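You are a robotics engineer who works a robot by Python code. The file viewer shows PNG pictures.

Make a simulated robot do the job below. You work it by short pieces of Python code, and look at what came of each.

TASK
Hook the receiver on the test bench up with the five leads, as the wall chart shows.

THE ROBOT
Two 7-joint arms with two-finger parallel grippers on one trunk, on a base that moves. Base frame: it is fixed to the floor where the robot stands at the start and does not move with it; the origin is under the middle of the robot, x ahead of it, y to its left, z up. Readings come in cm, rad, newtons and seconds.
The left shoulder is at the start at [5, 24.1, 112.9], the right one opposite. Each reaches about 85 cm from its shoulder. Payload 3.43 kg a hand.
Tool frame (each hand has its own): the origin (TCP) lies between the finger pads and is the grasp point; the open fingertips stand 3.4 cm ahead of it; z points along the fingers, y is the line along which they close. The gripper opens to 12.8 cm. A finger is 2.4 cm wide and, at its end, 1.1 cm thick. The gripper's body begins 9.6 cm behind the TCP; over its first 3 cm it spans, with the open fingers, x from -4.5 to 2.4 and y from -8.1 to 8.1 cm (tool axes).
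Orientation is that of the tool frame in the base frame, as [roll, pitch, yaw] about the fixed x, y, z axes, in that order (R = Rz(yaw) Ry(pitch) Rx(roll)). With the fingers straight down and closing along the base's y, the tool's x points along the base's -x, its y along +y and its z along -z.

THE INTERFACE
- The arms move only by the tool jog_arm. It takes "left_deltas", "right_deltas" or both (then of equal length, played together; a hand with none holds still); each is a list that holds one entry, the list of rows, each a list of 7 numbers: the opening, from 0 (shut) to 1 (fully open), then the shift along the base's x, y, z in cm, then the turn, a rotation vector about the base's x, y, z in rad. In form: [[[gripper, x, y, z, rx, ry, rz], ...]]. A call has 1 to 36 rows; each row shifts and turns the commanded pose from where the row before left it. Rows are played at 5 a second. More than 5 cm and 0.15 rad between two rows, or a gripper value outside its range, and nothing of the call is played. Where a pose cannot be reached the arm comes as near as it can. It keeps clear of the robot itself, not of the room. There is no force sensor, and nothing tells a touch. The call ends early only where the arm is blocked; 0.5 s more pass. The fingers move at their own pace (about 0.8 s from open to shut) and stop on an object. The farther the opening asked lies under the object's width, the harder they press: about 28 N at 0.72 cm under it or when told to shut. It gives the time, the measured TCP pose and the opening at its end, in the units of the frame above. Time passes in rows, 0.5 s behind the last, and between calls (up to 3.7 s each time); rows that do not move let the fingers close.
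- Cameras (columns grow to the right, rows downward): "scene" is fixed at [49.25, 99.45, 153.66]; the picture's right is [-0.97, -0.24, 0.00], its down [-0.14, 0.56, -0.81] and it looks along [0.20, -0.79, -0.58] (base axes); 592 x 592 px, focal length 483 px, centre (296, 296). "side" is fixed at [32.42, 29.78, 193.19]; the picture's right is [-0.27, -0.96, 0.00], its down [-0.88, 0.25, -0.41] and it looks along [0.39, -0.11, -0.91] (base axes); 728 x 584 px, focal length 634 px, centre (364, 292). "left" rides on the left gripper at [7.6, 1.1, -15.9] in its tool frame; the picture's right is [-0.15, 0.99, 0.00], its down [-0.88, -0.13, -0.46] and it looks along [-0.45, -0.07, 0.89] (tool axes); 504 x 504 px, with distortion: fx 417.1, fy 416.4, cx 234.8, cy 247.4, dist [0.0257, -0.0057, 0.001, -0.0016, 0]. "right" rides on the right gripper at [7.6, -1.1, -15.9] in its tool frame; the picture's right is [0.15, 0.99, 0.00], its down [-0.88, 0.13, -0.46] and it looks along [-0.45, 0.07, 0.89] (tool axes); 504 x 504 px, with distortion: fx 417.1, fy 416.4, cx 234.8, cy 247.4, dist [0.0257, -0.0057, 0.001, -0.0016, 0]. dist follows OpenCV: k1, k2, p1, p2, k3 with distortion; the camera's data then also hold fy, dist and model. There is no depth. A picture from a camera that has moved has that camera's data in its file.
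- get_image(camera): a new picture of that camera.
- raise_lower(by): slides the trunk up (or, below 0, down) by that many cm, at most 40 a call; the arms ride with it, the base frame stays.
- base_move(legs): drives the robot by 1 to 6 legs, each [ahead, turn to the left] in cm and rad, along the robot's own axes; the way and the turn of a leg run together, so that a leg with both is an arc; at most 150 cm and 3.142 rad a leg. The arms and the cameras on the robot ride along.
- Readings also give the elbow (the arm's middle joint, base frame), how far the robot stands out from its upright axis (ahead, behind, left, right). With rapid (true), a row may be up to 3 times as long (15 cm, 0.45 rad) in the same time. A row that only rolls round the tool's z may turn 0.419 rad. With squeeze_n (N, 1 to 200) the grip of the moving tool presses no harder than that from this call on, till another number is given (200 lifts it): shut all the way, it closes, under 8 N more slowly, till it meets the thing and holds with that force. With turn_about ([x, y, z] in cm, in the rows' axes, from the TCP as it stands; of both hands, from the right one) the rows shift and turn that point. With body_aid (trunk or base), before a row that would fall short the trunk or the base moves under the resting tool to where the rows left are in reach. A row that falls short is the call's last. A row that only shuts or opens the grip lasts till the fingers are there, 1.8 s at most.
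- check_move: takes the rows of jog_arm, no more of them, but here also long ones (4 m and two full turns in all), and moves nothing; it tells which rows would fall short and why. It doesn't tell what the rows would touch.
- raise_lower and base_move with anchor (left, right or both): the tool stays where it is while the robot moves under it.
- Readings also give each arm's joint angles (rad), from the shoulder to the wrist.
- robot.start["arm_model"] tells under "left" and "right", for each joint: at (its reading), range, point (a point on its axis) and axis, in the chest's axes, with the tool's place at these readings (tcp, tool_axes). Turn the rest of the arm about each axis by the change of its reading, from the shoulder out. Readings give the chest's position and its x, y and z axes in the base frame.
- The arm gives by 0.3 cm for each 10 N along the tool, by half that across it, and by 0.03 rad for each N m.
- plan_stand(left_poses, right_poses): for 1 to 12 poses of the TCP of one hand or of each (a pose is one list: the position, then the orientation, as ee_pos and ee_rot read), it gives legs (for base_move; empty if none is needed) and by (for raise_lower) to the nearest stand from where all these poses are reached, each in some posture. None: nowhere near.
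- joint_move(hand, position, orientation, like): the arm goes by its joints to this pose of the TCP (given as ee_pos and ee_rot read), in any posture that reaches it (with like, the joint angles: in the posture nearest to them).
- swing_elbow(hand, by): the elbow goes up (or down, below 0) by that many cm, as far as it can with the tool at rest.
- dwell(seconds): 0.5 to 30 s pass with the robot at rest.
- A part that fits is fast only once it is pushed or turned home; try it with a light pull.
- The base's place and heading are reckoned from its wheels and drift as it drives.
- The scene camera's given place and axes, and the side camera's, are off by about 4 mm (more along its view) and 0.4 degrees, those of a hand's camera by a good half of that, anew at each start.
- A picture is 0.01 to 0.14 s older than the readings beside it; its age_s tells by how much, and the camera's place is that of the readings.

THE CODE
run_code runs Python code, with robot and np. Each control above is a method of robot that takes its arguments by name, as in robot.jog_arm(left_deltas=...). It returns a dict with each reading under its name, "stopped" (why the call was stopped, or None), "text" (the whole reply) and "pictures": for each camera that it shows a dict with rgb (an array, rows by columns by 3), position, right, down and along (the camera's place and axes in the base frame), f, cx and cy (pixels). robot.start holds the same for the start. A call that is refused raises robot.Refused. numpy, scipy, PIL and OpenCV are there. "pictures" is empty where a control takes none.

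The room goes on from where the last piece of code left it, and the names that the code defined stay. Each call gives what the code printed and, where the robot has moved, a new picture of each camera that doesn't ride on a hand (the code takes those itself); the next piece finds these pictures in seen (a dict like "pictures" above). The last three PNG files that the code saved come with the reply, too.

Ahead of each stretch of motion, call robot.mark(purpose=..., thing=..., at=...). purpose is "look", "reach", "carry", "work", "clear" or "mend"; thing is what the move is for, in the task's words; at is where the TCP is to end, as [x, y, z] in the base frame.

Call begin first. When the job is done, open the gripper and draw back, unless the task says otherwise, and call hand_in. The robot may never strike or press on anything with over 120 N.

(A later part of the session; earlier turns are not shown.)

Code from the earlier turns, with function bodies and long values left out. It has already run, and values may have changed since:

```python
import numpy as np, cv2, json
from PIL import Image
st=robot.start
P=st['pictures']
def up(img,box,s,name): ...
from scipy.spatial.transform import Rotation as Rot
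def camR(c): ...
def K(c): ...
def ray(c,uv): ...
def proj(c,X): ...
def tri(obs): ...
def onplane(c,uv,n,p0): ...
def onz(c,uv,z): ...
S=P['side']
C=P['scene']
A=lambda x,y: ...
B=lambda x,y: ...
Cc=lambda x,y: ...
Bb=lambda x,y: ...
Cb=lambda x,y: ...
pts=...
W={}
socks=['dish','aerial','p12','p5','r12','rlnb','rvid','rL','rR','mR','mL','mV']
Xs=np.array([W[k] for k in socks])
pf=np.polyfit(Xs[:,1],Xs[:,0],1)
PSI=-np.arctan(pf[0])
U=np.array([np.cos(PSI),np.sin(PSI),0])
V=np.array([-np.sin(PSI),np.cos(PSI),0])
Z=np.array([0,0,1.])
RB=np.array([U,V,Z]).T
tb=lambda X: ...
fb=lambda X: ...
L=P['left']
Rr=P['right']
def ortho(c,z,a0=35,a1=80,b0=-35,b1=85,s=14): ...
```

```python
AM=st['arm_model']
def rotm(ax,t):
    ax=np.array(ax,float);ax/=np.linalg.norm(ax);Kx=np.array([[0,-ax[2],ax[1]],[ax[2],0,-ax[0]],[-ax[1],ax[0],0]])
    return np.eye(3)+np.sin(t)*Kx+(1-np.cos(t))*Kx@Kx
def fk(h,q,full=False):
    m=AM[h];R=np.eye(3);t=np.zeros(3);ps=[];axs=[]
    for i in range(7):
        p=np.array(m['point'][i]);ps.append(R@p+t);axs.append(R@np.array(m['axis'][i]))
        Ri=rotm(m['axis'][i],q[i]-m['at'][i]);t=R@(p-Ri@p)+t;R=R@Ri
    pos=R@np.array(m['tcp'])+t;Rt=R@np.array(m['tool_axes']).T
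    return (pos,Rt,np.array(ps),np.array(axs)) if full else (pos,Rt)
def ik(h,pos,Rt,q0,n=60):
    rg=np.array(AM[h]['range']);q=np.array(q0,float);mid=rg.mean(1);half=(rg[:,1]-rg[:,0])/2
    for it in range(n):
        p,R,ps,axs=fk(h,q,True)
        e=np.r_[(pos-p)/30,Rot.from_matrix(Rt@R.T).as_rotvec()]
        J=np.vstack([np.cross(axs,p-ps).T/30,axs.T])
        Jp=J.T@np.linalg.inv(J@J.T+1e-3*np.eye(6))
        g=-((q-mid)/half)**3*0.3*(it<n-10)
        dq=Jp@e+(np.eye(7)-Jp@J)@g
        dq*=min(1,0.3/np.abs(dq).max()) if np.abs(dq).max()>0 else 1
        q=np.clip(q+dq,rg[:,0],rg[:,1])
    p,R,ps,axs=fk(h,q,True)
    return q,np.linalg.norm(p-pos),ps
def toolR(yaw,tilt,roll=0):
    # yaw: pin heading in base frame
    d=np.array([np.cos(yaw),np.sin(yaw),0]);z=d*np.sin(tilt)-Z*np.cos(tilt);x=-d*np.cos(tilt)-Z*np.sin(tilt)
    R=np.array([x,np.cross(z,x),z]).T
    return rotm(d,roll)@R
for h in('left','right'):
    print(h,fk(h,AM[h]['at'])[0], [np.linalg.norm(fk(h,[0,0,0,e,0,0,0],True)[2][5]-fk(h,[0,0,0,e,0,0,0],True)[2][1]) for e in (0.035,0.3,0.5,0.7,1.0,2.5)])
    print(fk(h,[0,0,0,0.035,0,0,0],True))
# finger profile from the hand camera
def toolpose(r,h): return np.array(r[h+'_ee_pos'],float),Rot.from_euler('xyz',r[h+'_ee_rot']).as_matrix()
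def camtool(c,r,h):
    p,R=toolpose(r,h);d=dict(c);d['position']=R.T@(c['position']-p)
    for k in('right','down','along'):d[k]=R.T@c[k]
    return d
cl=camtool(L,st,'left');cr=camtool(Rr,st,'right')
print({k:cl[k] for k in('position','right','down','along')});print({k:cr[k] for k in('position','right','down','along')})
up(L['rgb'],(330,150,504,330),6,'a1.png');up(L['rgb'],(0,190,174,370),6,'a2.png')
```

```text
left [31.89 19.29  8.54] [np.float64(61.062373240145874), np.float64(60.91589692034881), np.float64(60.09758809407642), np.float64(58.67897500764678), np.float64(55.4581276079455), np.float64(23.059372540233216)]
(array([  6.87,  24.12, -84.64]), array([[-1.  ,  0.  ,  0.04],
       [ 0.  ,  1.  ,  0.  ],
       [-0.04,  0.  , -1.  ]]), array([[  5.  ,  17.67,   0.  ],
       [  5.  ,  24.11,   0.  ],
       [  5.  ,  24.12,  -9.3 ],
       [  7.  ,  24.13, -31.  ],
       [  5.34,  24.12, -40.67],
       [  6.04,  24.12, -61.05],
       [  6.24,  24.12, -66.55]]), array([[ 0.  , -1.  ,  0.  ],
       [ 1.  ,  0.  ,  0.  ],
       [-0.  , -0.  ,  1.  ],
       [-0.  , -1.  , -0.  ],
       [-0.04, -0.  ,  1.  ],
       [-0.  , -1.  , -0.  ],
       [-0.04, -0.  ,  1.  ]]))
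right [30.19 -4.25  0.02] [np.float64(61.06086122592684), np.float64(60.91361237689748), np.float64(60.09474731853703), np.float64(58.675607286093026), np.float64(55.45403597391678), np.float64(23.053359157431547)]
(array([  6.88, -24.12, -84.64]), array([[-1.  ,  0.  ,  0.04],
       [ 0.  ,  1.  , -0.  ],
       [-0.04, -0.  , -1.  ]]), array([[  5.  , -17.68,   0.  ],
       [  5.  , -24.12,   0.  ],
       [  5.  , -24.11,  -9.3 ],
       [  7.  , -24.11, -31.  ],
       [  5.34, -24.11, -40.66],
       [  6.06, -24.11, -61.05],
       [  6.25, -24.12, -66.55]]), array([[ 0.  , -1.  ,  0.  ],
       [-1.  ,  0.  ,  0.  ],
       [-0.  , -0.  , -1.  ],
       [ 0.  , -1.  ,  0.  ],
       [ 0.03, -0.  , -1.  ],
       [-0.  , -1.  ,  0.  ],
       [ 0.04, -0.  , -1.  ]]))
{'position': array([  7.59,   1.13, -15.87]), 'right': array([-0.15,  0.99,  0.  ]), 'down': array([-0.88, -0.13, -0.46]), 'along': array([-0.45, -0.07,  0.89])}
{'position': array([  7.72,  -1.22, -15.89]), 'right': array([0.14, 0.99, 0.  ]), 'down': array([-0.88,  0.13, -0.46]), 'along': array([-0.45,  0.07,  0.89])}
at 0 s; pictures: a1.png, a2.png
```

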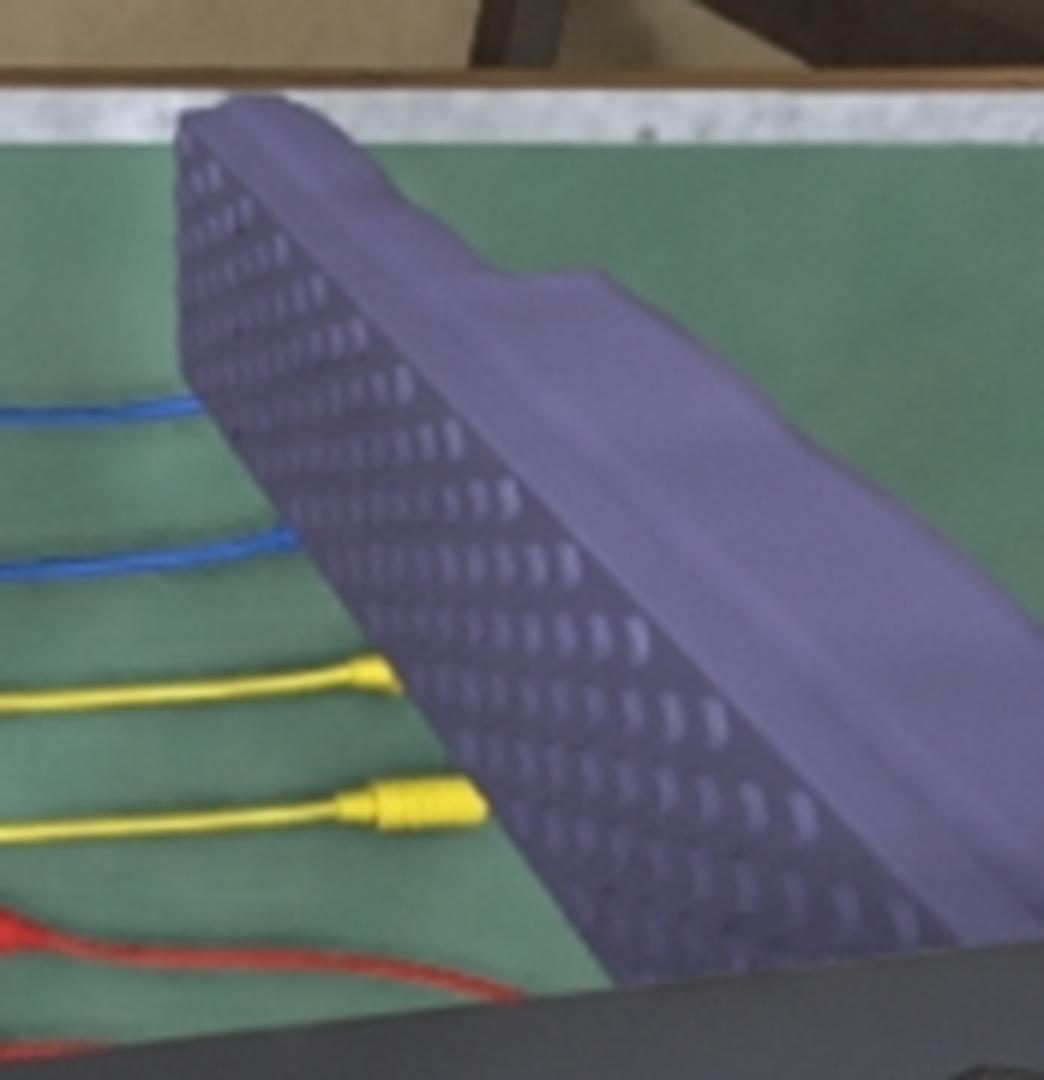

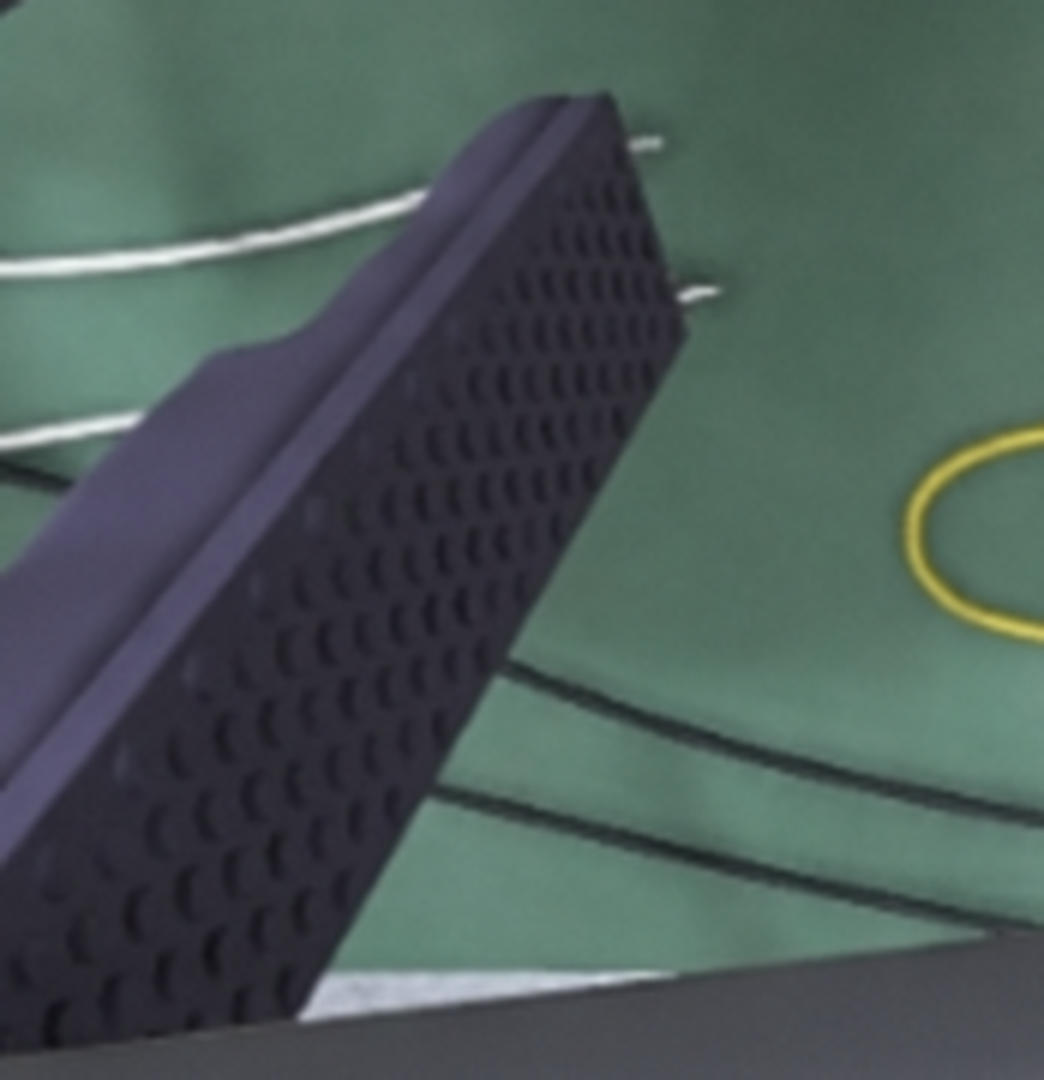

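```python
f1=lambda x,y:(330+x/6-.5,150+y/6-.5);f2=lambda x,y:(x/6-.5,190+y/6-.5)
for uv in [f1(180,120),f1(185,380),f1(615,985),f1(960,940)]: print('R inner',onplane(cl,uv,[0,1,0],[0,6.4,0]))
for uv in [f2(610,92),f2(690,335),f2(300,1018),f2(0,860)]: print('L inner',onplane(cl,uv,[0,1,0],[0,-6.4,0]))
for uv in [f1(180,120),f1(270,97),f1(390,175),f1(500,270),f1(600,272),f1(760,400),f1(1040,630)]: print('R outer',onplane(cl,uv,[1,0,0],[1.2,0,0]))
for uv in [f2(610,92),f2(530,100),f2(300,325),f2(210,358),f2(0,570)]: print('L outer',onplane(cl,uv,[1,0,0],[1.2,0,0]))
# tasks in bench coords: (hand, a,b,z, yaw(bench), tilt)
H=np.pi/2
T={'k1':('right',(69.1,19,82),H-.2,.22,30.8),'k2':('left',(65.2,20,82),H-.2,.22,72.4),
'rf':('left',(63,37.5,82),-H-.1,.3,14.7),'rn':('right',(59,38.3,82),-H-.1,.3,-5.9),
'y1':('right',(55,50,82),H,.3,-15),'y2':('right',(51,49.5,82),H,.3,23.7),
'b1':('left',(47.1,47,82),H+.05,.22,35.8),'b2':('left',(43.1,46.6,82),H,.22,55.4),
'w1':('right',(48,4,82),H+.25,.3,-10.5),'w2':('right',(44,3.2,82),H+.25,.3,19.2)}
def wristpt(c,yaw,tilt): return np.array(c)-toolR(yaw,tilt)[:,2]*26.6
def dist(h,w,stand):
    a,b,hd,z=stand;s=np.array([a,b,z])+rotm(Z,hd)@np.array([5,24.1 if h=='left' else -24.1,0]);return np.linalg.norm(w-s)
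for stand in [(12,28,0,110),(15,28,0,110),(17,28,0,110),(15,25,0,110)]:
    print(stand,{k:(round(dist(h,wristpt(c,y,t),stand)),round(dist(h,wristpt((71.3,b,87),0,t),stand))) for k,(h,c,y,t,b) in T.items()})
```

```text
R inner [0.73 6.4  4.47]
R inner [-1.59  6.4   4.4 ]
R inner [-1.56  6.4  -4.47]
R inner [ 0.83  6.4  -7.41]
L inner [ 1.19 -6.4   3.23]
L inner [-1.09 -6.4   3.3 ]
L inner [-1.11 -6.4  -5.08]
L inner [ 1.2  -6.4  -6.55]
R outer [1.2  6.04 3.09]
R outer [1.2  6.8  3.34]
R outer [1.2  7.02 1.25]
R outer [ 1.2   7.05 -0.72]
R outer [ 1.2   7.57 -0.97]
R outer [ 1.2   7.59 -3.04]
R outer [ 1.2   7.58 -5.74]
L outer [ 1.2  -6.39  3.19]
L outer [ 1.2  -7.08  3.27]
L outer [ 1.2  -7.36 -0.75]
L outer [ 1.2  -7.83 -1.1 ]
L outer [ 1.2 -7.9 -3.7]
(12, 28, 0, 110) {'k1': (52, 56), 'k2': (60, 53), 'rf': (47, 60), 'rn': (60, 48), 'y1': (54, 50), 'y2': (51, 51), 'b1': (32, 51), 'b2': (29, 49), 'w1': (34, 49), 'w2': (30, 49)}
(15, 28, 0, 110) {'k1': (49, 53), 'k2': (58, 50), 'rf': (44, 57), 'rn': (58, 45), 'y1': (52, 47), 'y2': (49, 48), 'b1': (30, 48), 'b2': (26, 46), 'w1': (31, 46), 'w2': (27, 46)}
(17, 28, 0, 110) {'k1': (47, 51), 'k2': (57, 48), 'rf': (42, 56), 'rn': (57, 43), 'y1': (51, 46), 'y2': (48, 46), 'b1': (28, 47), 'b2': (24, 44), 'w1': (29, 44), 'w2': (25, 44)}
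(15, 25, 0, 110) {'k1': (50, 55), 'k2': (56, 51), 'rf': (44, 55), 'rn': (60, 44), 'y1': (54, 46), 'y2': (51, 49), 'b1': (29, 47), 'b2': (25, 46), 'w1': (30, 45), 'w2': (27, 47)}
at 0 s; pictures: none, as the robot has not moved
```

```python
for uv in [(552,290),(557,310),(575,335),(572,200),(578,240)]:
    print(uv,[onplane(C,uv,[0,1,0],[0,y,0]) for y in (0,10)])
print('knee',onplane(C,(488,480),[0,1,0],[0,14,0]))
stand=(16,28,0,112.9)
def rel(c,yaw,tilt,stand):
    a,b,hd,z=stand;Rs=rotm(Z,hd);R=toolR(yaw,tilt);p=np.array(c)-R[:,2]*3.0
    return Rs.T@(p-np.array([a,b,z])),Rs.T@R
seedA={h:np.array(AM[h]['at']) for h in AM}
seedB={h:np.array([1.3,0.6,-1.0,1.4,1.9,-1.5,0.3]) for h in AM}
for k,(h,c,y,t,b) in T.items():
    for nm,sd in (('A',seedA),('B',seedB)):
        q1,e1,ps1=ik(h,*rel(c,y,t,stand),sd[h],100);q2,e2,ps2=ik(h,*rel((71.3,b,87),0,t,stand),q1,100)
        print(k,h,nm,q1,round(e1,1),ps1[3],'|',q2,round(e2,1),ps2[3])
```

```text
(552, 290) [array([15.37,  0.  , 92.5 ]), array([18.78, 10.  , 98.65])]
(557, 310) [array([12.85,  0.  , 87.4 ]), array([16.51, 10.  , 94.06])]
(575, 335) [array([ 7.15,  0.  , 81.15]), array([11.38, 10.  , 88.44])]
(572, 200) [array([ 17.76,   0.  , 113.75]), array([ 20.92,  10.  , 117.77])]
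(578, 240) [array([ 14.02,   0.  , 105.28]), array([ 17.57,  10.  , 110.15])]
knee [18.52 14.   40.66]
k1 right A [ 1.47  0.52 -1.57  1.46 -1.56  1.31 -3.  ] 0.0 [ 32.75 -37.76  -2.94] | [ 1.69  0.05 -1.75  1.24 -1.61  1.37 -1.94] 0.0 [ 35.88 -23.81   3.35]
k1 right B [ 1.32  0.5  -1.35  1.46  1.44 -1.44 -0.45] 0.0 [ 32.3  -37.39  -6.6 ] | [ 1.52  0.06 -1.5   1.24  1.3  -1.54  1.17] 0.0 [ 36.03 -24.05  -1.37]
k2 left A [ 1.57 -0.32 -1.78  0.82 -1.56  1.59 -0.63] 0.0 [33.77 12.4  -0.51] | [ 1.5   1.12 -1.47  1.42 -1.67  1.39 -2.84] 0.0 [20.22 51.18 -0.89]
k2 left B [ 1.39 -0.32 -1.44  0.82  1.18 -1.77  2.48] 0.0 [33.41 12.57 -5.  ] | [ 1.29  1.1  -1.16  1.42  1.36 -1.49  0.28] 0.0 [20.36 50.87 -3.61]
rf left A [ 1.36  0.66 -1.45  1.68 -1.55  1.34 -3.  ] 0.0 [30.1  41.65 -5.24] | [ 1.66 -0.28 -1.74  0.91 -1.67  1.36 -1.92] 0.0 [34.12 13.52  2.21]
rf left B [ 1.26  0.65 -1.33  1.68  1.52 -1.42 -0.69] 0.0 [29.78 41.33 -7.38] | [ 1.49 -0.28 -1.45  0.91  1.14 -1.52  1.18] 0.0 [34.16 13.63 -2.14]
rn right A [ 1.55 -0.4  -1.79  0.82 -1.51  1.7  -0.23] 1.7 [ 32.76 -10.2   -0.92] | [ 1.53  1.05 -1.53  1.69 -1.77  1.34 -2.49] 0.0 [ 22.08 -50.06  -0.67]
rn right B [ 1.38 -0.4  -1.48  0.82  1.25 -1.86  2.89] 1.3 [ 32.27 -10.17  -5.15] | [ 1.31  1.03 -1.24  1.69  1.27 -1.45  0.63] 0.0 [ 22.12 -49.75  -3.9 ]
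y1 right A [ 1.51 -0.22 -1.69  1.27 -1.57  1.16 -3.  ] 0.0 [ 34.76 -15.43  -2.01] | [ 1.45  1.17 -1.43  1.55 -1.73  1.32 -2.76] 0.0 [ 18.75 -51.95  -1.35]
y1 right B [ 1.33 -0.22 -1.48  1.27  1.33 -1.34 -0.11] 0.0 [ 34.   -15.47  -7.  ] | [ 1.22  1.15 -1.12  1.55  1.32 -1.42  0.36] 0.0 [ 18.86 -51.62  -4.11]
y2 right A [ 1.55 -0.2  -1.72  1.44 -1.59  1.12 -3.  ] 0.0 [ 34.99 -16.09  -0.96] | [ 1.71  0.3  -1.77  1.53 -1.72  1.32 -1.88] 0.0 [ 34.98 -31.32   3.81]
y2 right B [ 1.34 -0.19 -1.52  1.44  1.32 -1.33  0.04] 0.0 [ 34.31 -16.39  -6.8 ] | [ 1.52  0.31 -1.51  1.53  1.24 -1.5   1.22] 0.0 [ 35.09 -31.69  -1.54]
b1 left A [ 1.67  0.69 -1.87  2.29 -1.65  1.56  0.07] 0.0 [30.01 42.43  2.  ] | [ 1.69  0.37 -1.74  1.5  -1.65  1.36 -2.  ] 0.0 [34.39 33.6   3.31]
b1 left B [ 1.33  0.72 -1.51  2.29  1.37 -1.83  3.  ] 0.0 [28.84 43.16 -5.8 ] | [ 1.52  0.38 -1.5   1.5   1.32 -1.52  1.11] 0.0 [34.48 33.81 -1.35]
b2 left A [ 1.68  0.67 -1.89  2.42 -1.66  1.55  0.18] 0.0 [30.44 41.79  2.28] | [ 1.6   0.88 -1.62  1.64 -1.7   1.39 -2.37] 0.0 [26.39 46.63  0.63]
b2 left B [ 1.2   0.7  -1.43  2.42  1.34 -1.93  3.  ] 0.0 [28.39 42.61 -8.7 ] | [ 1.42  0.86 -1.36  1.64  1.33 -1.51  0.75] 0.0 [26.41 46.44 -2.86]
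w1 right A [ 0.88  1.3  -1.02  2.23 -1.53  1.41 -3.  ] 0.0 [ 13.37 -53.52  -5.53] | [ 1.49  1.12 -1.47  1.63 -1.75  1.33 -2.62] 0.0 [ 20.19 -51.2   -1.09]
w1 right B [ 0.92  1.3  -1.06  2.23  1.61 -1.4  -0.96] 0.0 [ 13.4  -53.57  -5.2 ] | [ 1.26  1.1  -1.17  1.63  1.3  -1.43  0.49] 0.0 [ 20.27 -50.87  -4.05]
w2 right A [ 0.71  1.43 -0.89  2.37 -1.53  1.34 -3.  ] 0.0 [  9.77 -54.6   -3.64] | [ 1.7   0.43 -1.76  1.61 -1.74  1.32 -1.93] 0.0 [ 33.78 -35.3    3.39]
w2 right B [ 0.7   1.43 -0.88  2.36  1.61 -1.35 -0.96] 0.0 [  9.74 -54.6   -3.65] | [ 1.5   0.44 -1.5   1.61  1.24 -1.5   1.17] 0.0 [ 33.82 -35.57  -1.8 ]
at 0 s; pictures: none, as the robot has not moved
```

```python
print('sack',onz(C,(440,395),3),onz(C,(490,435),3),'stool',onz(C,(490,375),0))
P0=P
LOG=[]
def mark(purpose,thing,at): robot.mark(purpose=purpose,thing=thing,at=[float(round(x,1)) for x in at])
def show(r):
    print(r['stopped'],{k:r[k] for k in r if k not in('text','pictures','stopped','chest axes','arm_model')})
mark('reach','black lead',fb([65.2,20,85]))
r=robot.base_move(legs=[[0,1.462],[20.3,0],[14.05,-1.405]]);show(r);last=r
print(tb(r['robot x, y, heading'][:2]+[0]))
```

```text
sack [ 24.84 -51.47   3.  ] [  6.13 -34.97   3.  ] stool [  2.78 -72.17   0.  ]
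None {'clock': 8.7, 'left_ee_pos': [43.47, 48.93, 121.34], 'left_ee_rot': [-3.14, 0.0, -3.113], 'left_finger_gap': 12.8, 'left_joint angles': [2.41, 0.742, -1.525, 1.749, -0.794, 2.012, -1.936], 'left_elbow': [31.99, 72.6, 130.78], 'right_ee_pos': [42.36, 25.4, 112.9], 'right_ee_rot': [-3.141, 0.001, -3.111], 'right_finger_gap': 12.79, 'right_joint angles': [1.874, 0.274, -1.073, 1.854, -1.084, 2.009, -1.375], 'right_elbow': [46.6, -0.81, 122.93], 'trunk travel left (down, up)': [-30.0, 10.1], 'robot x, y, heading': [12.01, 28.48, 0.027], 'stands out': [40.0, 28.0, 49.8, 37.1], 'chest position': [12.23, 28.85, 112.84]}
[ 7.4  30.01  0.  ]
at 9 s; pictures: scene, side
```

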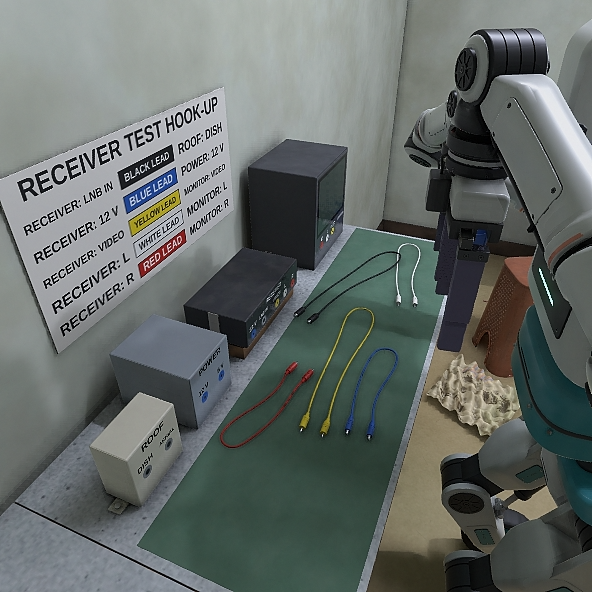

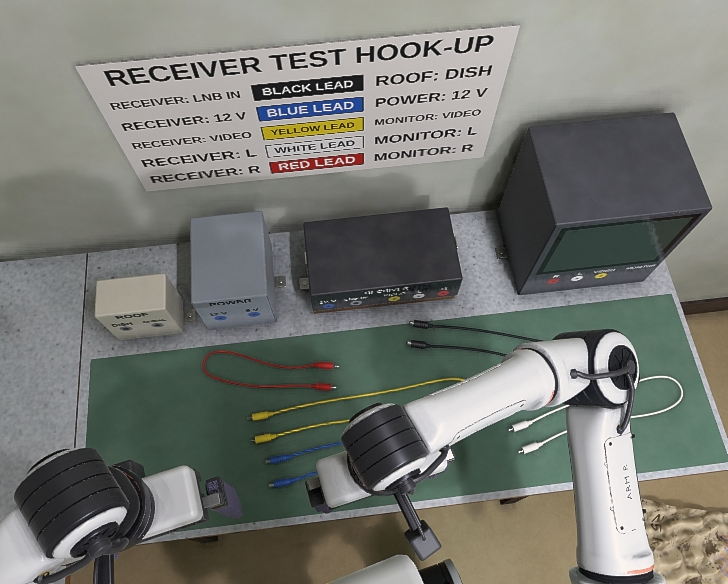

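```python
print(last['text'])
IM=[]
def snap(cam,tag=''):
    r=robot.get_image(camera=cam);c=r['pictures'][cam];c['r']={k:r[k] for k in r if k not in('pictures','text')};c['cam']=cam;c['tag']=tag
    IM.append(c);return c
a=snap('left','s1');b=snap('right','s1')
print(a['r'])
Image.fromarray(np.hstack([a['rgb'],b['rgb']])).resize((1512,756),Image.LANCZOS).save('h1.png')
```

```text
clock: 8.7
left_ee_pos: [43.47, 48.93, 121.34]
left_ee_rot: [-3.14, 0.0, -3.113]
left_finger_gap: 12.8
left_joint angles: [2.41, 0.742, -1.525, 1.749, -0.794, 2.012, -1.936]
left_elbow: [31.99, 72.6, 130.78]
right_ee_pos: [42.36, 25.4, 112.9]
right_ee_rot: [-3.141, 0.001, -3.111]
right_finger_gap: 12.79
right_joint angles: [1.874, 0.274, -1.073, 1.854, -1.084, 2.009, -1.375]
right_elbow: [46.6, -0.81, 122.93]
trunk travel left (down, up): [-30.0, 10.1]
robot x, y, heading: [12.01, 28.48, 0.027]
stands out: [40.0, 28.0, 49.8, 37.1]
chest position: [12.23, 28.85, 112.84]
chest axes: [[0.9996, 0.0294, 0.0001], [-0.0294, 0.9996, -0.0002], [-0.0001, 0.0002, 1.0]]
{'stopped': None, 'taken': ''}
at 9 s; pictures: h1.png
```

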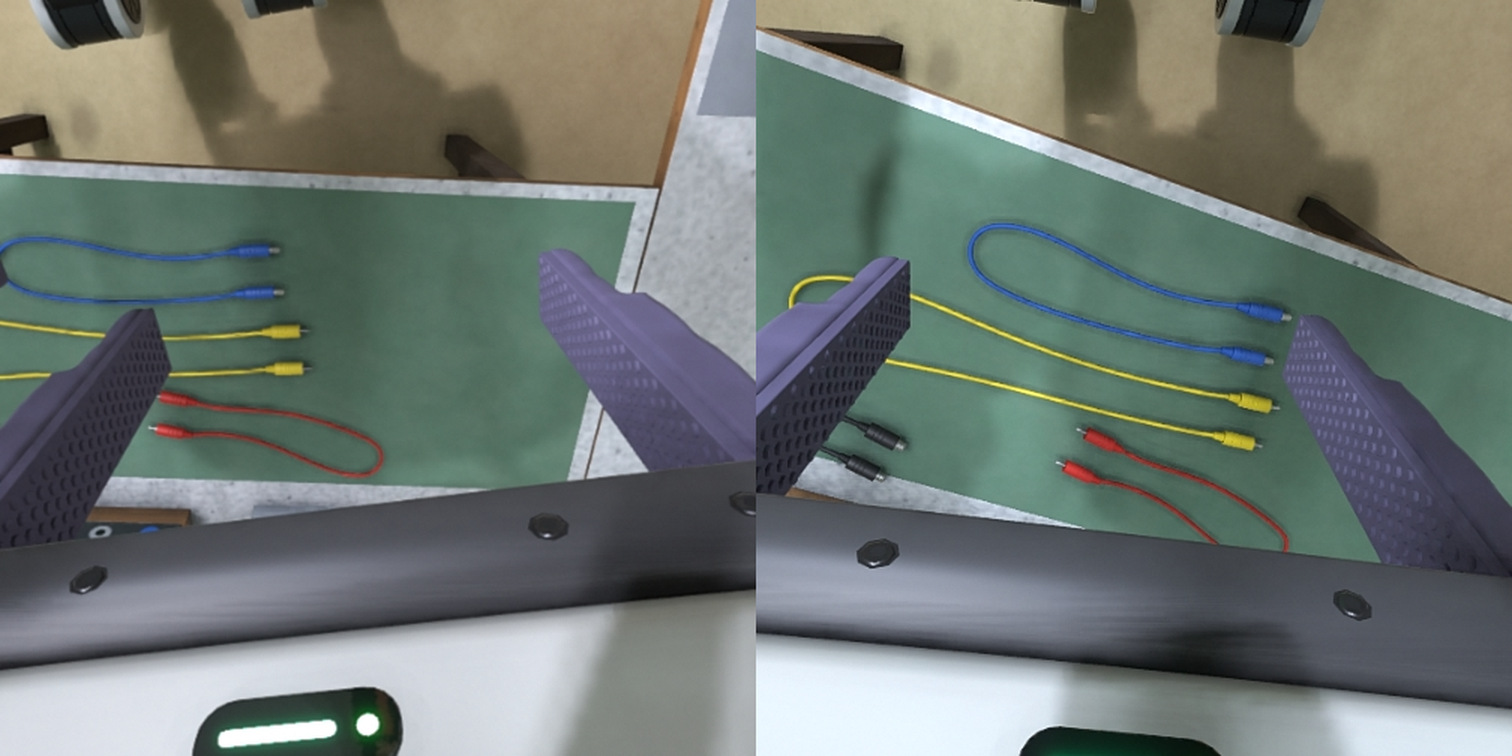

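```python
print('edge',tb(onz(a,(200/1.5,166/1.5),81.2)),tb(onz(b,((1100-756)/1.5,146/1.5),81.2)),'red tip',tb(onz(b,((1058-756)/1.5,463/1.5),81.8)),tb(onz(a,(151/1.5,428/1.5),81.8)))
mark('reach','black lead',fb([65.2,20,85]))
r=robot.base_move(legs=[[9.0,-0.35]]);show(r);last=r
print(tb(r['chest position']),r['robot x, y, heading'][2]-PSI)
a=snap('left','s2');b=snap('right','s2')
Image.fromarray(np.hstack([a['rgb'],b['rgb']])).resize((1512,756),Image.LANCZOS).save('h1.png')
```

```text
edge [36.98 42.17 81.2 ] [36.56 30.68 81.2 ] red tip [63.77 35.87 81.8 ] [63.39 35.32 81.8 ]
None {'clock': 10.5, 'left_ee_pos': [57.3, 35.9, 121.37], 'left_ee_rot': [3.14, 0.0, 2.825], 'left_finger_gap': 12.8, 'left_joint angles': [2.41, 0.742, -1.525, 1.749, -0.794, 2.012, -1.936], 'left_elbow': [54.68, 62.12, 131.03], 'right_ee_pos': [48.43, 14.07, 112.77], 'right_ee_rot': [3.14, 0.0, 2.826], 'right_finger_gap': 12.79, 'right_joint angles': [1.874, 0.274, -1.073, 1.854, -1.084, 2.009, -1.375], 'right_elbow': [43.55, -12.22, 123.02], 'trunk travel left (down, up)': [-30.0, 10.1], 'robot x, y, heading': [20.84, 27.38, -0.314], 'stands out': [40.0, 28.0, 49.8, 37.1], 'chest position': [21.02, 27.43, 112.87]}
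[ 16.46  30.39 112.87] -0.1565377526056954
at 10 s; pictures: scene, side, h1.png
```

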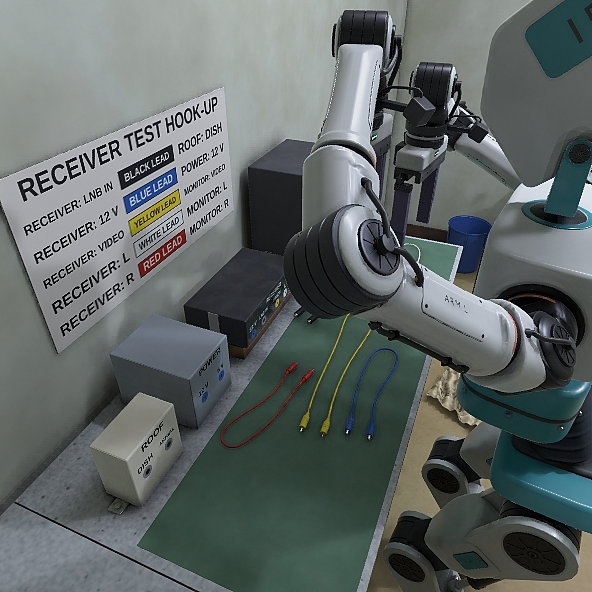

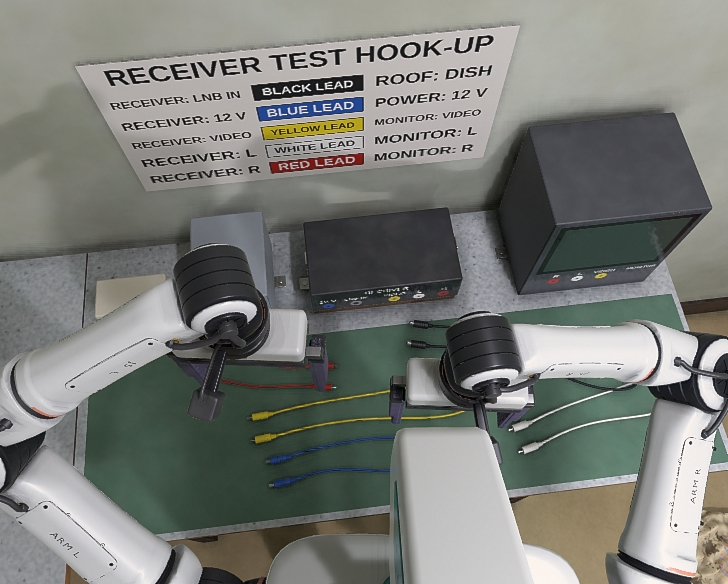

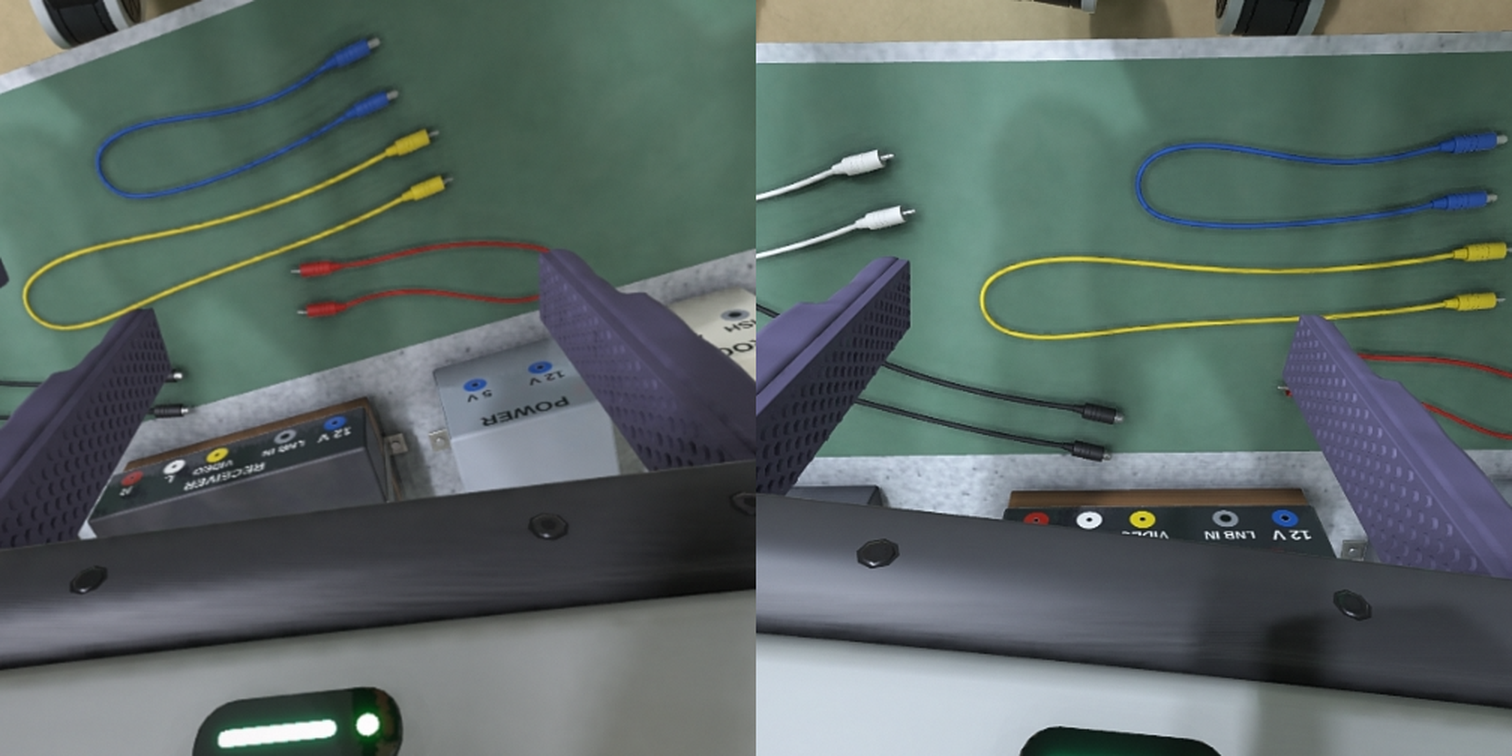

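```python
from scipy.ndimage import map_coordinates, gaussian_filter
def fproj(c,X):
    X=np.array(X,float);q=(X-c['position'])@camR(c).T;x=q[...,0]/q[...,2];y=q[...,1]/q[...,2]
    if 'dist' in c:
        k1,k2,p1,p2,k3=c['dist'];r2=x*x+y*y;f=1+k1*r2+k2*r2*r2
        x,y=x*f+2*p1*x*y+p2*(r2+2*x*x),y*f+p1*(r2+2*y*y)+2*p2*x*y
    return np.stack([c['f']*x+c['cx'],c.get('fy',c['f'])*y+c['cy']],-1)
def rect(c,X0,e1,e2,h1,h2,s):
    # picture of the plane through X0; columns along e1, rows along e2
    i=np.arange(-round(h1*s),round(h1*s)+1)/s;j=np.arange(-round(h2*s),round(h2*s)+1)/s
    X=np.array(X0)+i[None,:,None]*np.array(e1)+j[:,None,None]*np.array(e2)
    uv=fproj(c,X).astype(np.float32)
    return cv2.remap(c['rgb'],uv[...,0],uv[...,1],cv2.INTER_CUBIC)
def sockfit(c,X0,rr=(0.7,1.15),search=0.6,n=U,vis=None):
    # centre of the ring by radial symmetry, on the plane through X0
    s=30;e1=-np.cross(Z,n);im=rect(c,X0,e1,-Z,2.2,2.2,s).astype(float);h=im.shape[0]//2
    g=np.stack([gaussian_filter(im[...,k],1.0) for k in range(3)],-1)
    ang=np.linspace(0,2*np.pi,48,endpoint=False);rad=np.linspace(0.05,rr[1],24)
    def cost(d):
        yy=h+s*(d[1]+rad[:,None]*np.sin(ang));xx=h+s*(d[0]+rad[:,None]*np.cos(ang))
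        v=np.stack([map_coordinates(g[...,k],[yy,xx],order=1) for k in range(3)],-1)
        w=np.abs(v-np.roll(v,24,1)).sum(-1)
        return (np.minimum(w,150)*rad[:,None]).mean()/(1e-6+np.std(v.mean(1),0).sum())
    gs=np.arange(-search,search+.01,.1);d=min(((x,y) for x in gs for y in gs),key=cost)
    from scipy.optimize import minimize
    d=minimize(cost,d,method='Nelder-Mead',options={'initial_simplex':np.array(d)+[[0,0],[.06,0],[0,.06]],'xatol':.003}).x
    X=np.array(X0)+d[0]*e1-d[1]*Z
    if vis is not None:
        v=im.astype(np.uint8).copy();cv2.circle(v,(int((h+s*d[0])*16),int((h+s*d[1])*16)),int(s*.9*16),(255,0,255),1,cv2.LINE_AA,4);cv2.circle(v,(int((h+s*d[0])*16),int((h+s*d[1])*16)),16,(255,0,255),1,cv2.LINE_AA,4);vis.append(v)
    return fproj(c,X)
def grid(v,n=8,name='g.png',s=1):
    v=v+[np.zeros_like(v[0])]*(-len(v)%n);im=np.vstack([np.hstack(v[i:i+n]) for i in range(0,len(v),n)])
    Image.fromarray(im).resize((int(im.shape[1]*s),int(im.shape[0]*s)),Image.LANCZOS).save(name)
for k in('scene','side','left','right'): P0[k]['cam']=k;P0[k]['tag']='s0';P0[k]['obs']={}
for c in IM: c['obs']={}
vis=[]
for k in socks:
    for c in (P0['scene'],P0['side']): c['obs'][k]=sockfit(c,W[k],search=.3,vis=vis)
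aL,aR=IM[2],IM[3]
man={id(aL):{'dish':(735,314),'p12':(540,368),'p5':(475,385),'r12':(335,423),'rlnb':(286,437),'rvid':(217,456),'rL':(175,467),'rR':(131,479)},
     id(aR):{'r12':(1285-756,518),'rlnb':(1225-756,518),'rvid':(1142-756,519),'rL':(1089-756,520),'rR':(1036-756,520)}}
for c in (aL,aR):
    for k,uv in man[id(c)].items():
        X=onplane(c,np.array(uv)/1.5-.17,U,fb([73.3,0,0]));print(k,tb(X));c['obs'][k]=sockfit(c,X,search=.3,vis=vis)
grid(vis,10,'g.png',1.3)
```

```text
dish [73.3  72.5  85.87]
p12 [73.3  55.33 86.17]
p5 [73.3  49.3  86.09]
r12 [73.3  35.64 86.13]
rlnb [73.3  30.67 86.27]
rvid [73.3  23.51 86.33]
rL [73.3  19.03 86.26]
rR [73.3  14.29 86.27]
r12 [73.3  36.06 87.17]
rlnb [73.3  30.99 87.11]
rvid [73.3  23.94 87.14]
rL [73.3  19.43 87.19]
rR [73.3  14.93 87.11]
at 10 s; pictures: g.png
```

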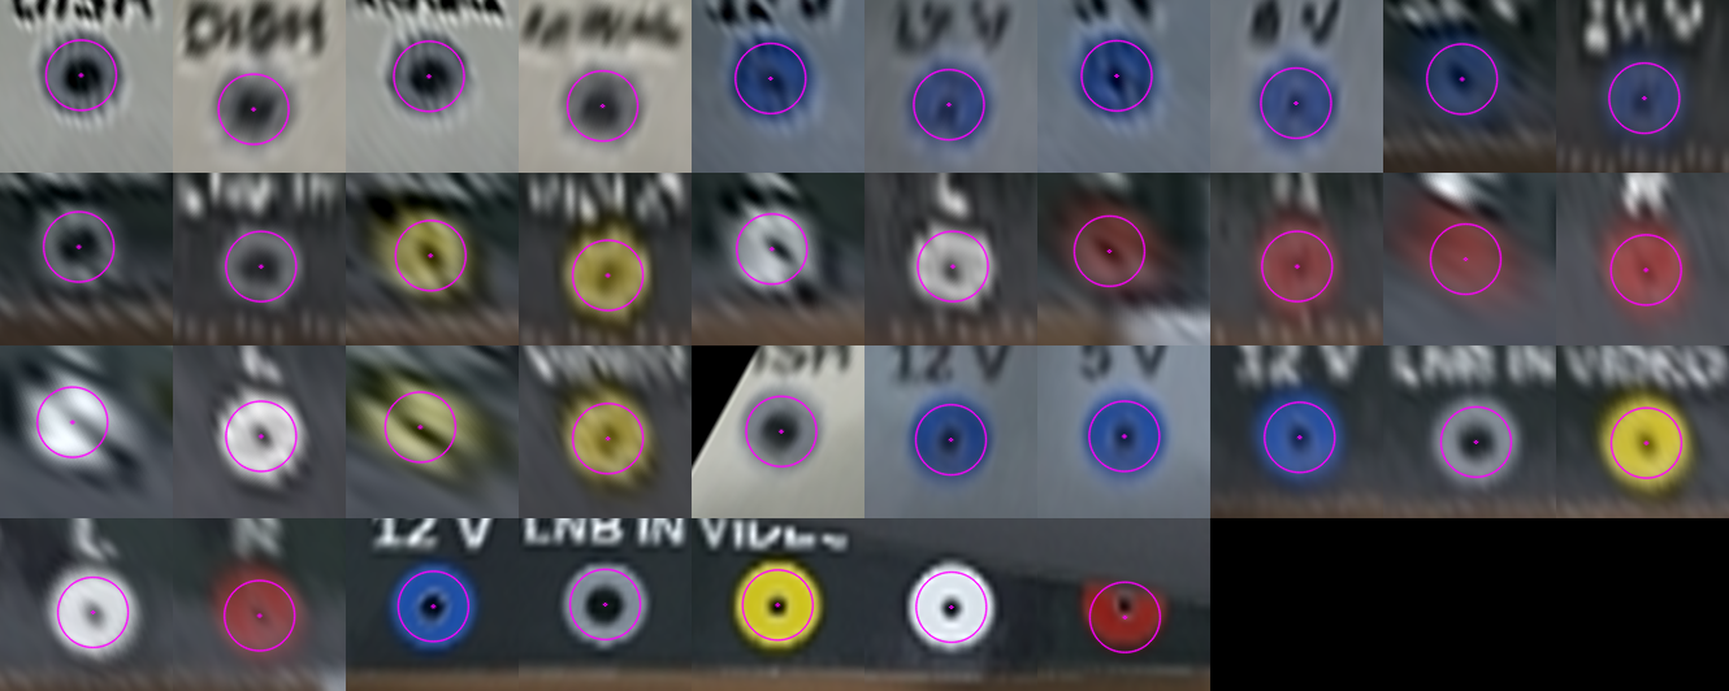

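```python
del aR['obs']['rR']
def colscore(im,col):
    im=im.astype(float);R_,G_,B_=im[...,0],im[...,1],im[...,2]
    if col=='r': return R_-G_
    if col=='y': return R_-B_
    if col=='b': return B_-G_
    if col=='w': return np.minimum(R_,B_)
    if col=='k': return -(G_+1.5*(G_-(R_+B_)/2))
def plugfit(c,X0,col,yaw,vis=None,ro=0.45):
    s=30;d=np.array([np.cos(yaw),np.sin(yaw),0]);e=np.cross(d,Z)
    im=rect(c,X0,d,e,3.6,1.9,s);sc=gaussian_filter(colscore(im,col),1.5);H_,W_=sc.shape
    cen=sc[H_//2-25:H_//2+25,W_//2-35:W_//2+35];hi=np.percentile(cen,80);lo=np.median(sc)
    m=(sc>(hi+lo)/2).astype(np.uint8);m=cv2.morphologyEx(m,cv2.MORPH_CLOSE,np.ones((7,7),np.uint8))
    kk=cv2.getStructuringElement(cv2.MORPH_ELLIPSE,(int(2*ro*s)|1,)*2);m=cv2.morphologyEx(m,cv2.MORPH_OPEN,kk)
    n,lab,stt,ce=cv2.connectedComponentsWithStats(m);i=1+np.argmin(np.linalg.norm(ce[1:]-[W_//2,H_//2],axis=1));x,y=ce[i]
    if vis is not None:
        v=im.copy();cs,_=cv2.findContours((lab==i).astype(np.uint8),0,1);cv2.drawContours(v,cs,-1,(255,0,255),1);cv2.circle(v,(int(x),int(y)),2,(255,0,255),-1);vis.append(v)
    return fproj(c,np.array(X0)+d*(x-W_//2)/s+e*(y-H_//2)/s)
PL={'k1':((69.1,19,82),H-.2),'k2':((65.2,20,82),H-.2),'rf':((63,37.5,81.9),-H-.1),'rn':((59,38.3,81.9),-H-.1),'y1':((55,50,81.9),H),'y2':((51,49.5,81.9),H),
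'b1':((47.1,47,81.8),H+.05),'b2':((43.1,46.6,81.8),H),'w1':((48,4,81.9),H+.25),'w2':((44,3.2,81.9),H+.25)}
vis=[]
sets=[(P0['side'],['k2','rf','rn','y1','y2','b1','b2','w1','w2'],0),(P0['scene'],['rf','rn','y1','y2','b1','b2','w1','w2'],0),
(P0['left'],['rn','rf','k2'],0.2),(P0['right'],['w1','w2'],0),(IM[0],['rf','y1','y2','b1','b2'],.7),(IM[1],['k2','rf','rn','y1','y2','b1','b2'],.5),
(aL,['rf','rn','y1','y2','b1','b2'],.7),(aR,['k2','y1','y2','b1','b2','w1','w2'],.5)]
for c,ks,da in sets:
    for k in ks:
        c['obs'][k]=plugfit(c,fb(np.array(PL[k][0])+[da,0,0]),k[0],PL[k][1]+PSI,vis,ro=.5 if k[0]!='b' else .42)
grid(vis,8,'g.png',1)
```

```text
Traceback (most recent call last):
  File "code12", line 28, in <module>
    c['obs'][k]=plugfit(c,fb(np.array(PL[k][0])+[da,0,0]),k[0],PL[k][1]+PSI,vis,ro=.5 if k[0]!='b' else .42)
                ~~~~~~~^^^^^^^^^^^^^^^^^^^^^^^^^^^^^^^^^^^^^^^^^^^^^^^^^^^^^^^^^^^^^^^^^^^^^^^^^^^^^^^^^^^^^
  File "code12", line 16, in plugfit
    n,lab,stt,ce=cv2.connectedComponentsWithStats(m);i=1+np.argmin(np.linalg.norm(ce[1:]-[W_//2,H_//2],axis=1));x,y=ce[i]
                                                         ~~~~~~~~~^^^^^^^^^^^^^^^^^^^^^^^^^^^^^^^^^^^^^^^^^^^^^
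ValueError: attempt to get argmin of an empty sequence
at 10 s; pictures: none, as the robot has not moved
```

```python
vis=[];idx=[]
for c,ks,da in sets:
    for k in ks:
        try:
            c['obs'][k]=plugfit(c,fb(np.array(PL[k][0])+[da,0,0]),k[0],PL[k][1]+PSI,vis,ro=.45 if k[0]!='b' else .4);idx.append((c['cam'],c['tag'],k))
        except Exception as e: print('skip',c['cam'],c['tag'],k);c['obs'].pop(k,None)
grid(vis,8,'g.png',1)
for i in range(0,len(idx),8):print(idx[i:i+8])
```

```text
[('side', 's0', 'k2'), ('side', 's0', 'rf'), ('side', 's0', 'rn'), ('side', 's0', 'y1'), ('side', 's0', 'y2'), ('side', 's0', 'b1'), ('side', 's0', 'b2'), ('side', 's0', 'w1')]
[('side', 's0', 'w2'), ('scene', 's0', 'rf'), ('scene', 's0', 'rn'), ('scene', 's0', 'y1'), ('scene', 's0', 'y2'), ('scene', 's0', 'b1'), ('scene', 's0', 'b2'), ('scene', 's0', 'w1')]
[('scene', 's0', 'w2'), ('left', 's0', 'rn'), ('left', 's0', 'rf'), ('left', 's0', 'k2'), ('right', 's0', 'w1'), ('right', 's0', 'w2'), ('left', 's1', 'rf'), ('left', 's1', 'y1')]
[('left', 's1', 'y2'), ('left', 's1', 'b1'), ('left', 's1', 'b2'), ('right', 's1', 'k2'), ('right', 's1', 'rf'), ('right', 's1', 'rn'), ('right', 's1', 'y1'), ('right', 's1', 'y2')]
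[('right', 's1', 'b1'), ('right', 's1', 'b2'), ('left', 's2', 'rf'), ('left', 's2', 'rn'), ('left', 's2', 'y1'), ('left', 's2', 'y2'), ('left', 's2', 'b1'), ('left', 's2', 'b2')]
[('right', 's2', 'k2'), ('right', 's2', 'y1'), ('right', 's2', 'y2'), ('right', 's2', 'b1'), ('right', 's2', 'b2'), ('right', 's2', 'w1'), ('right', 's2', 'w2')]
at 10 s; pictures: g.png
```

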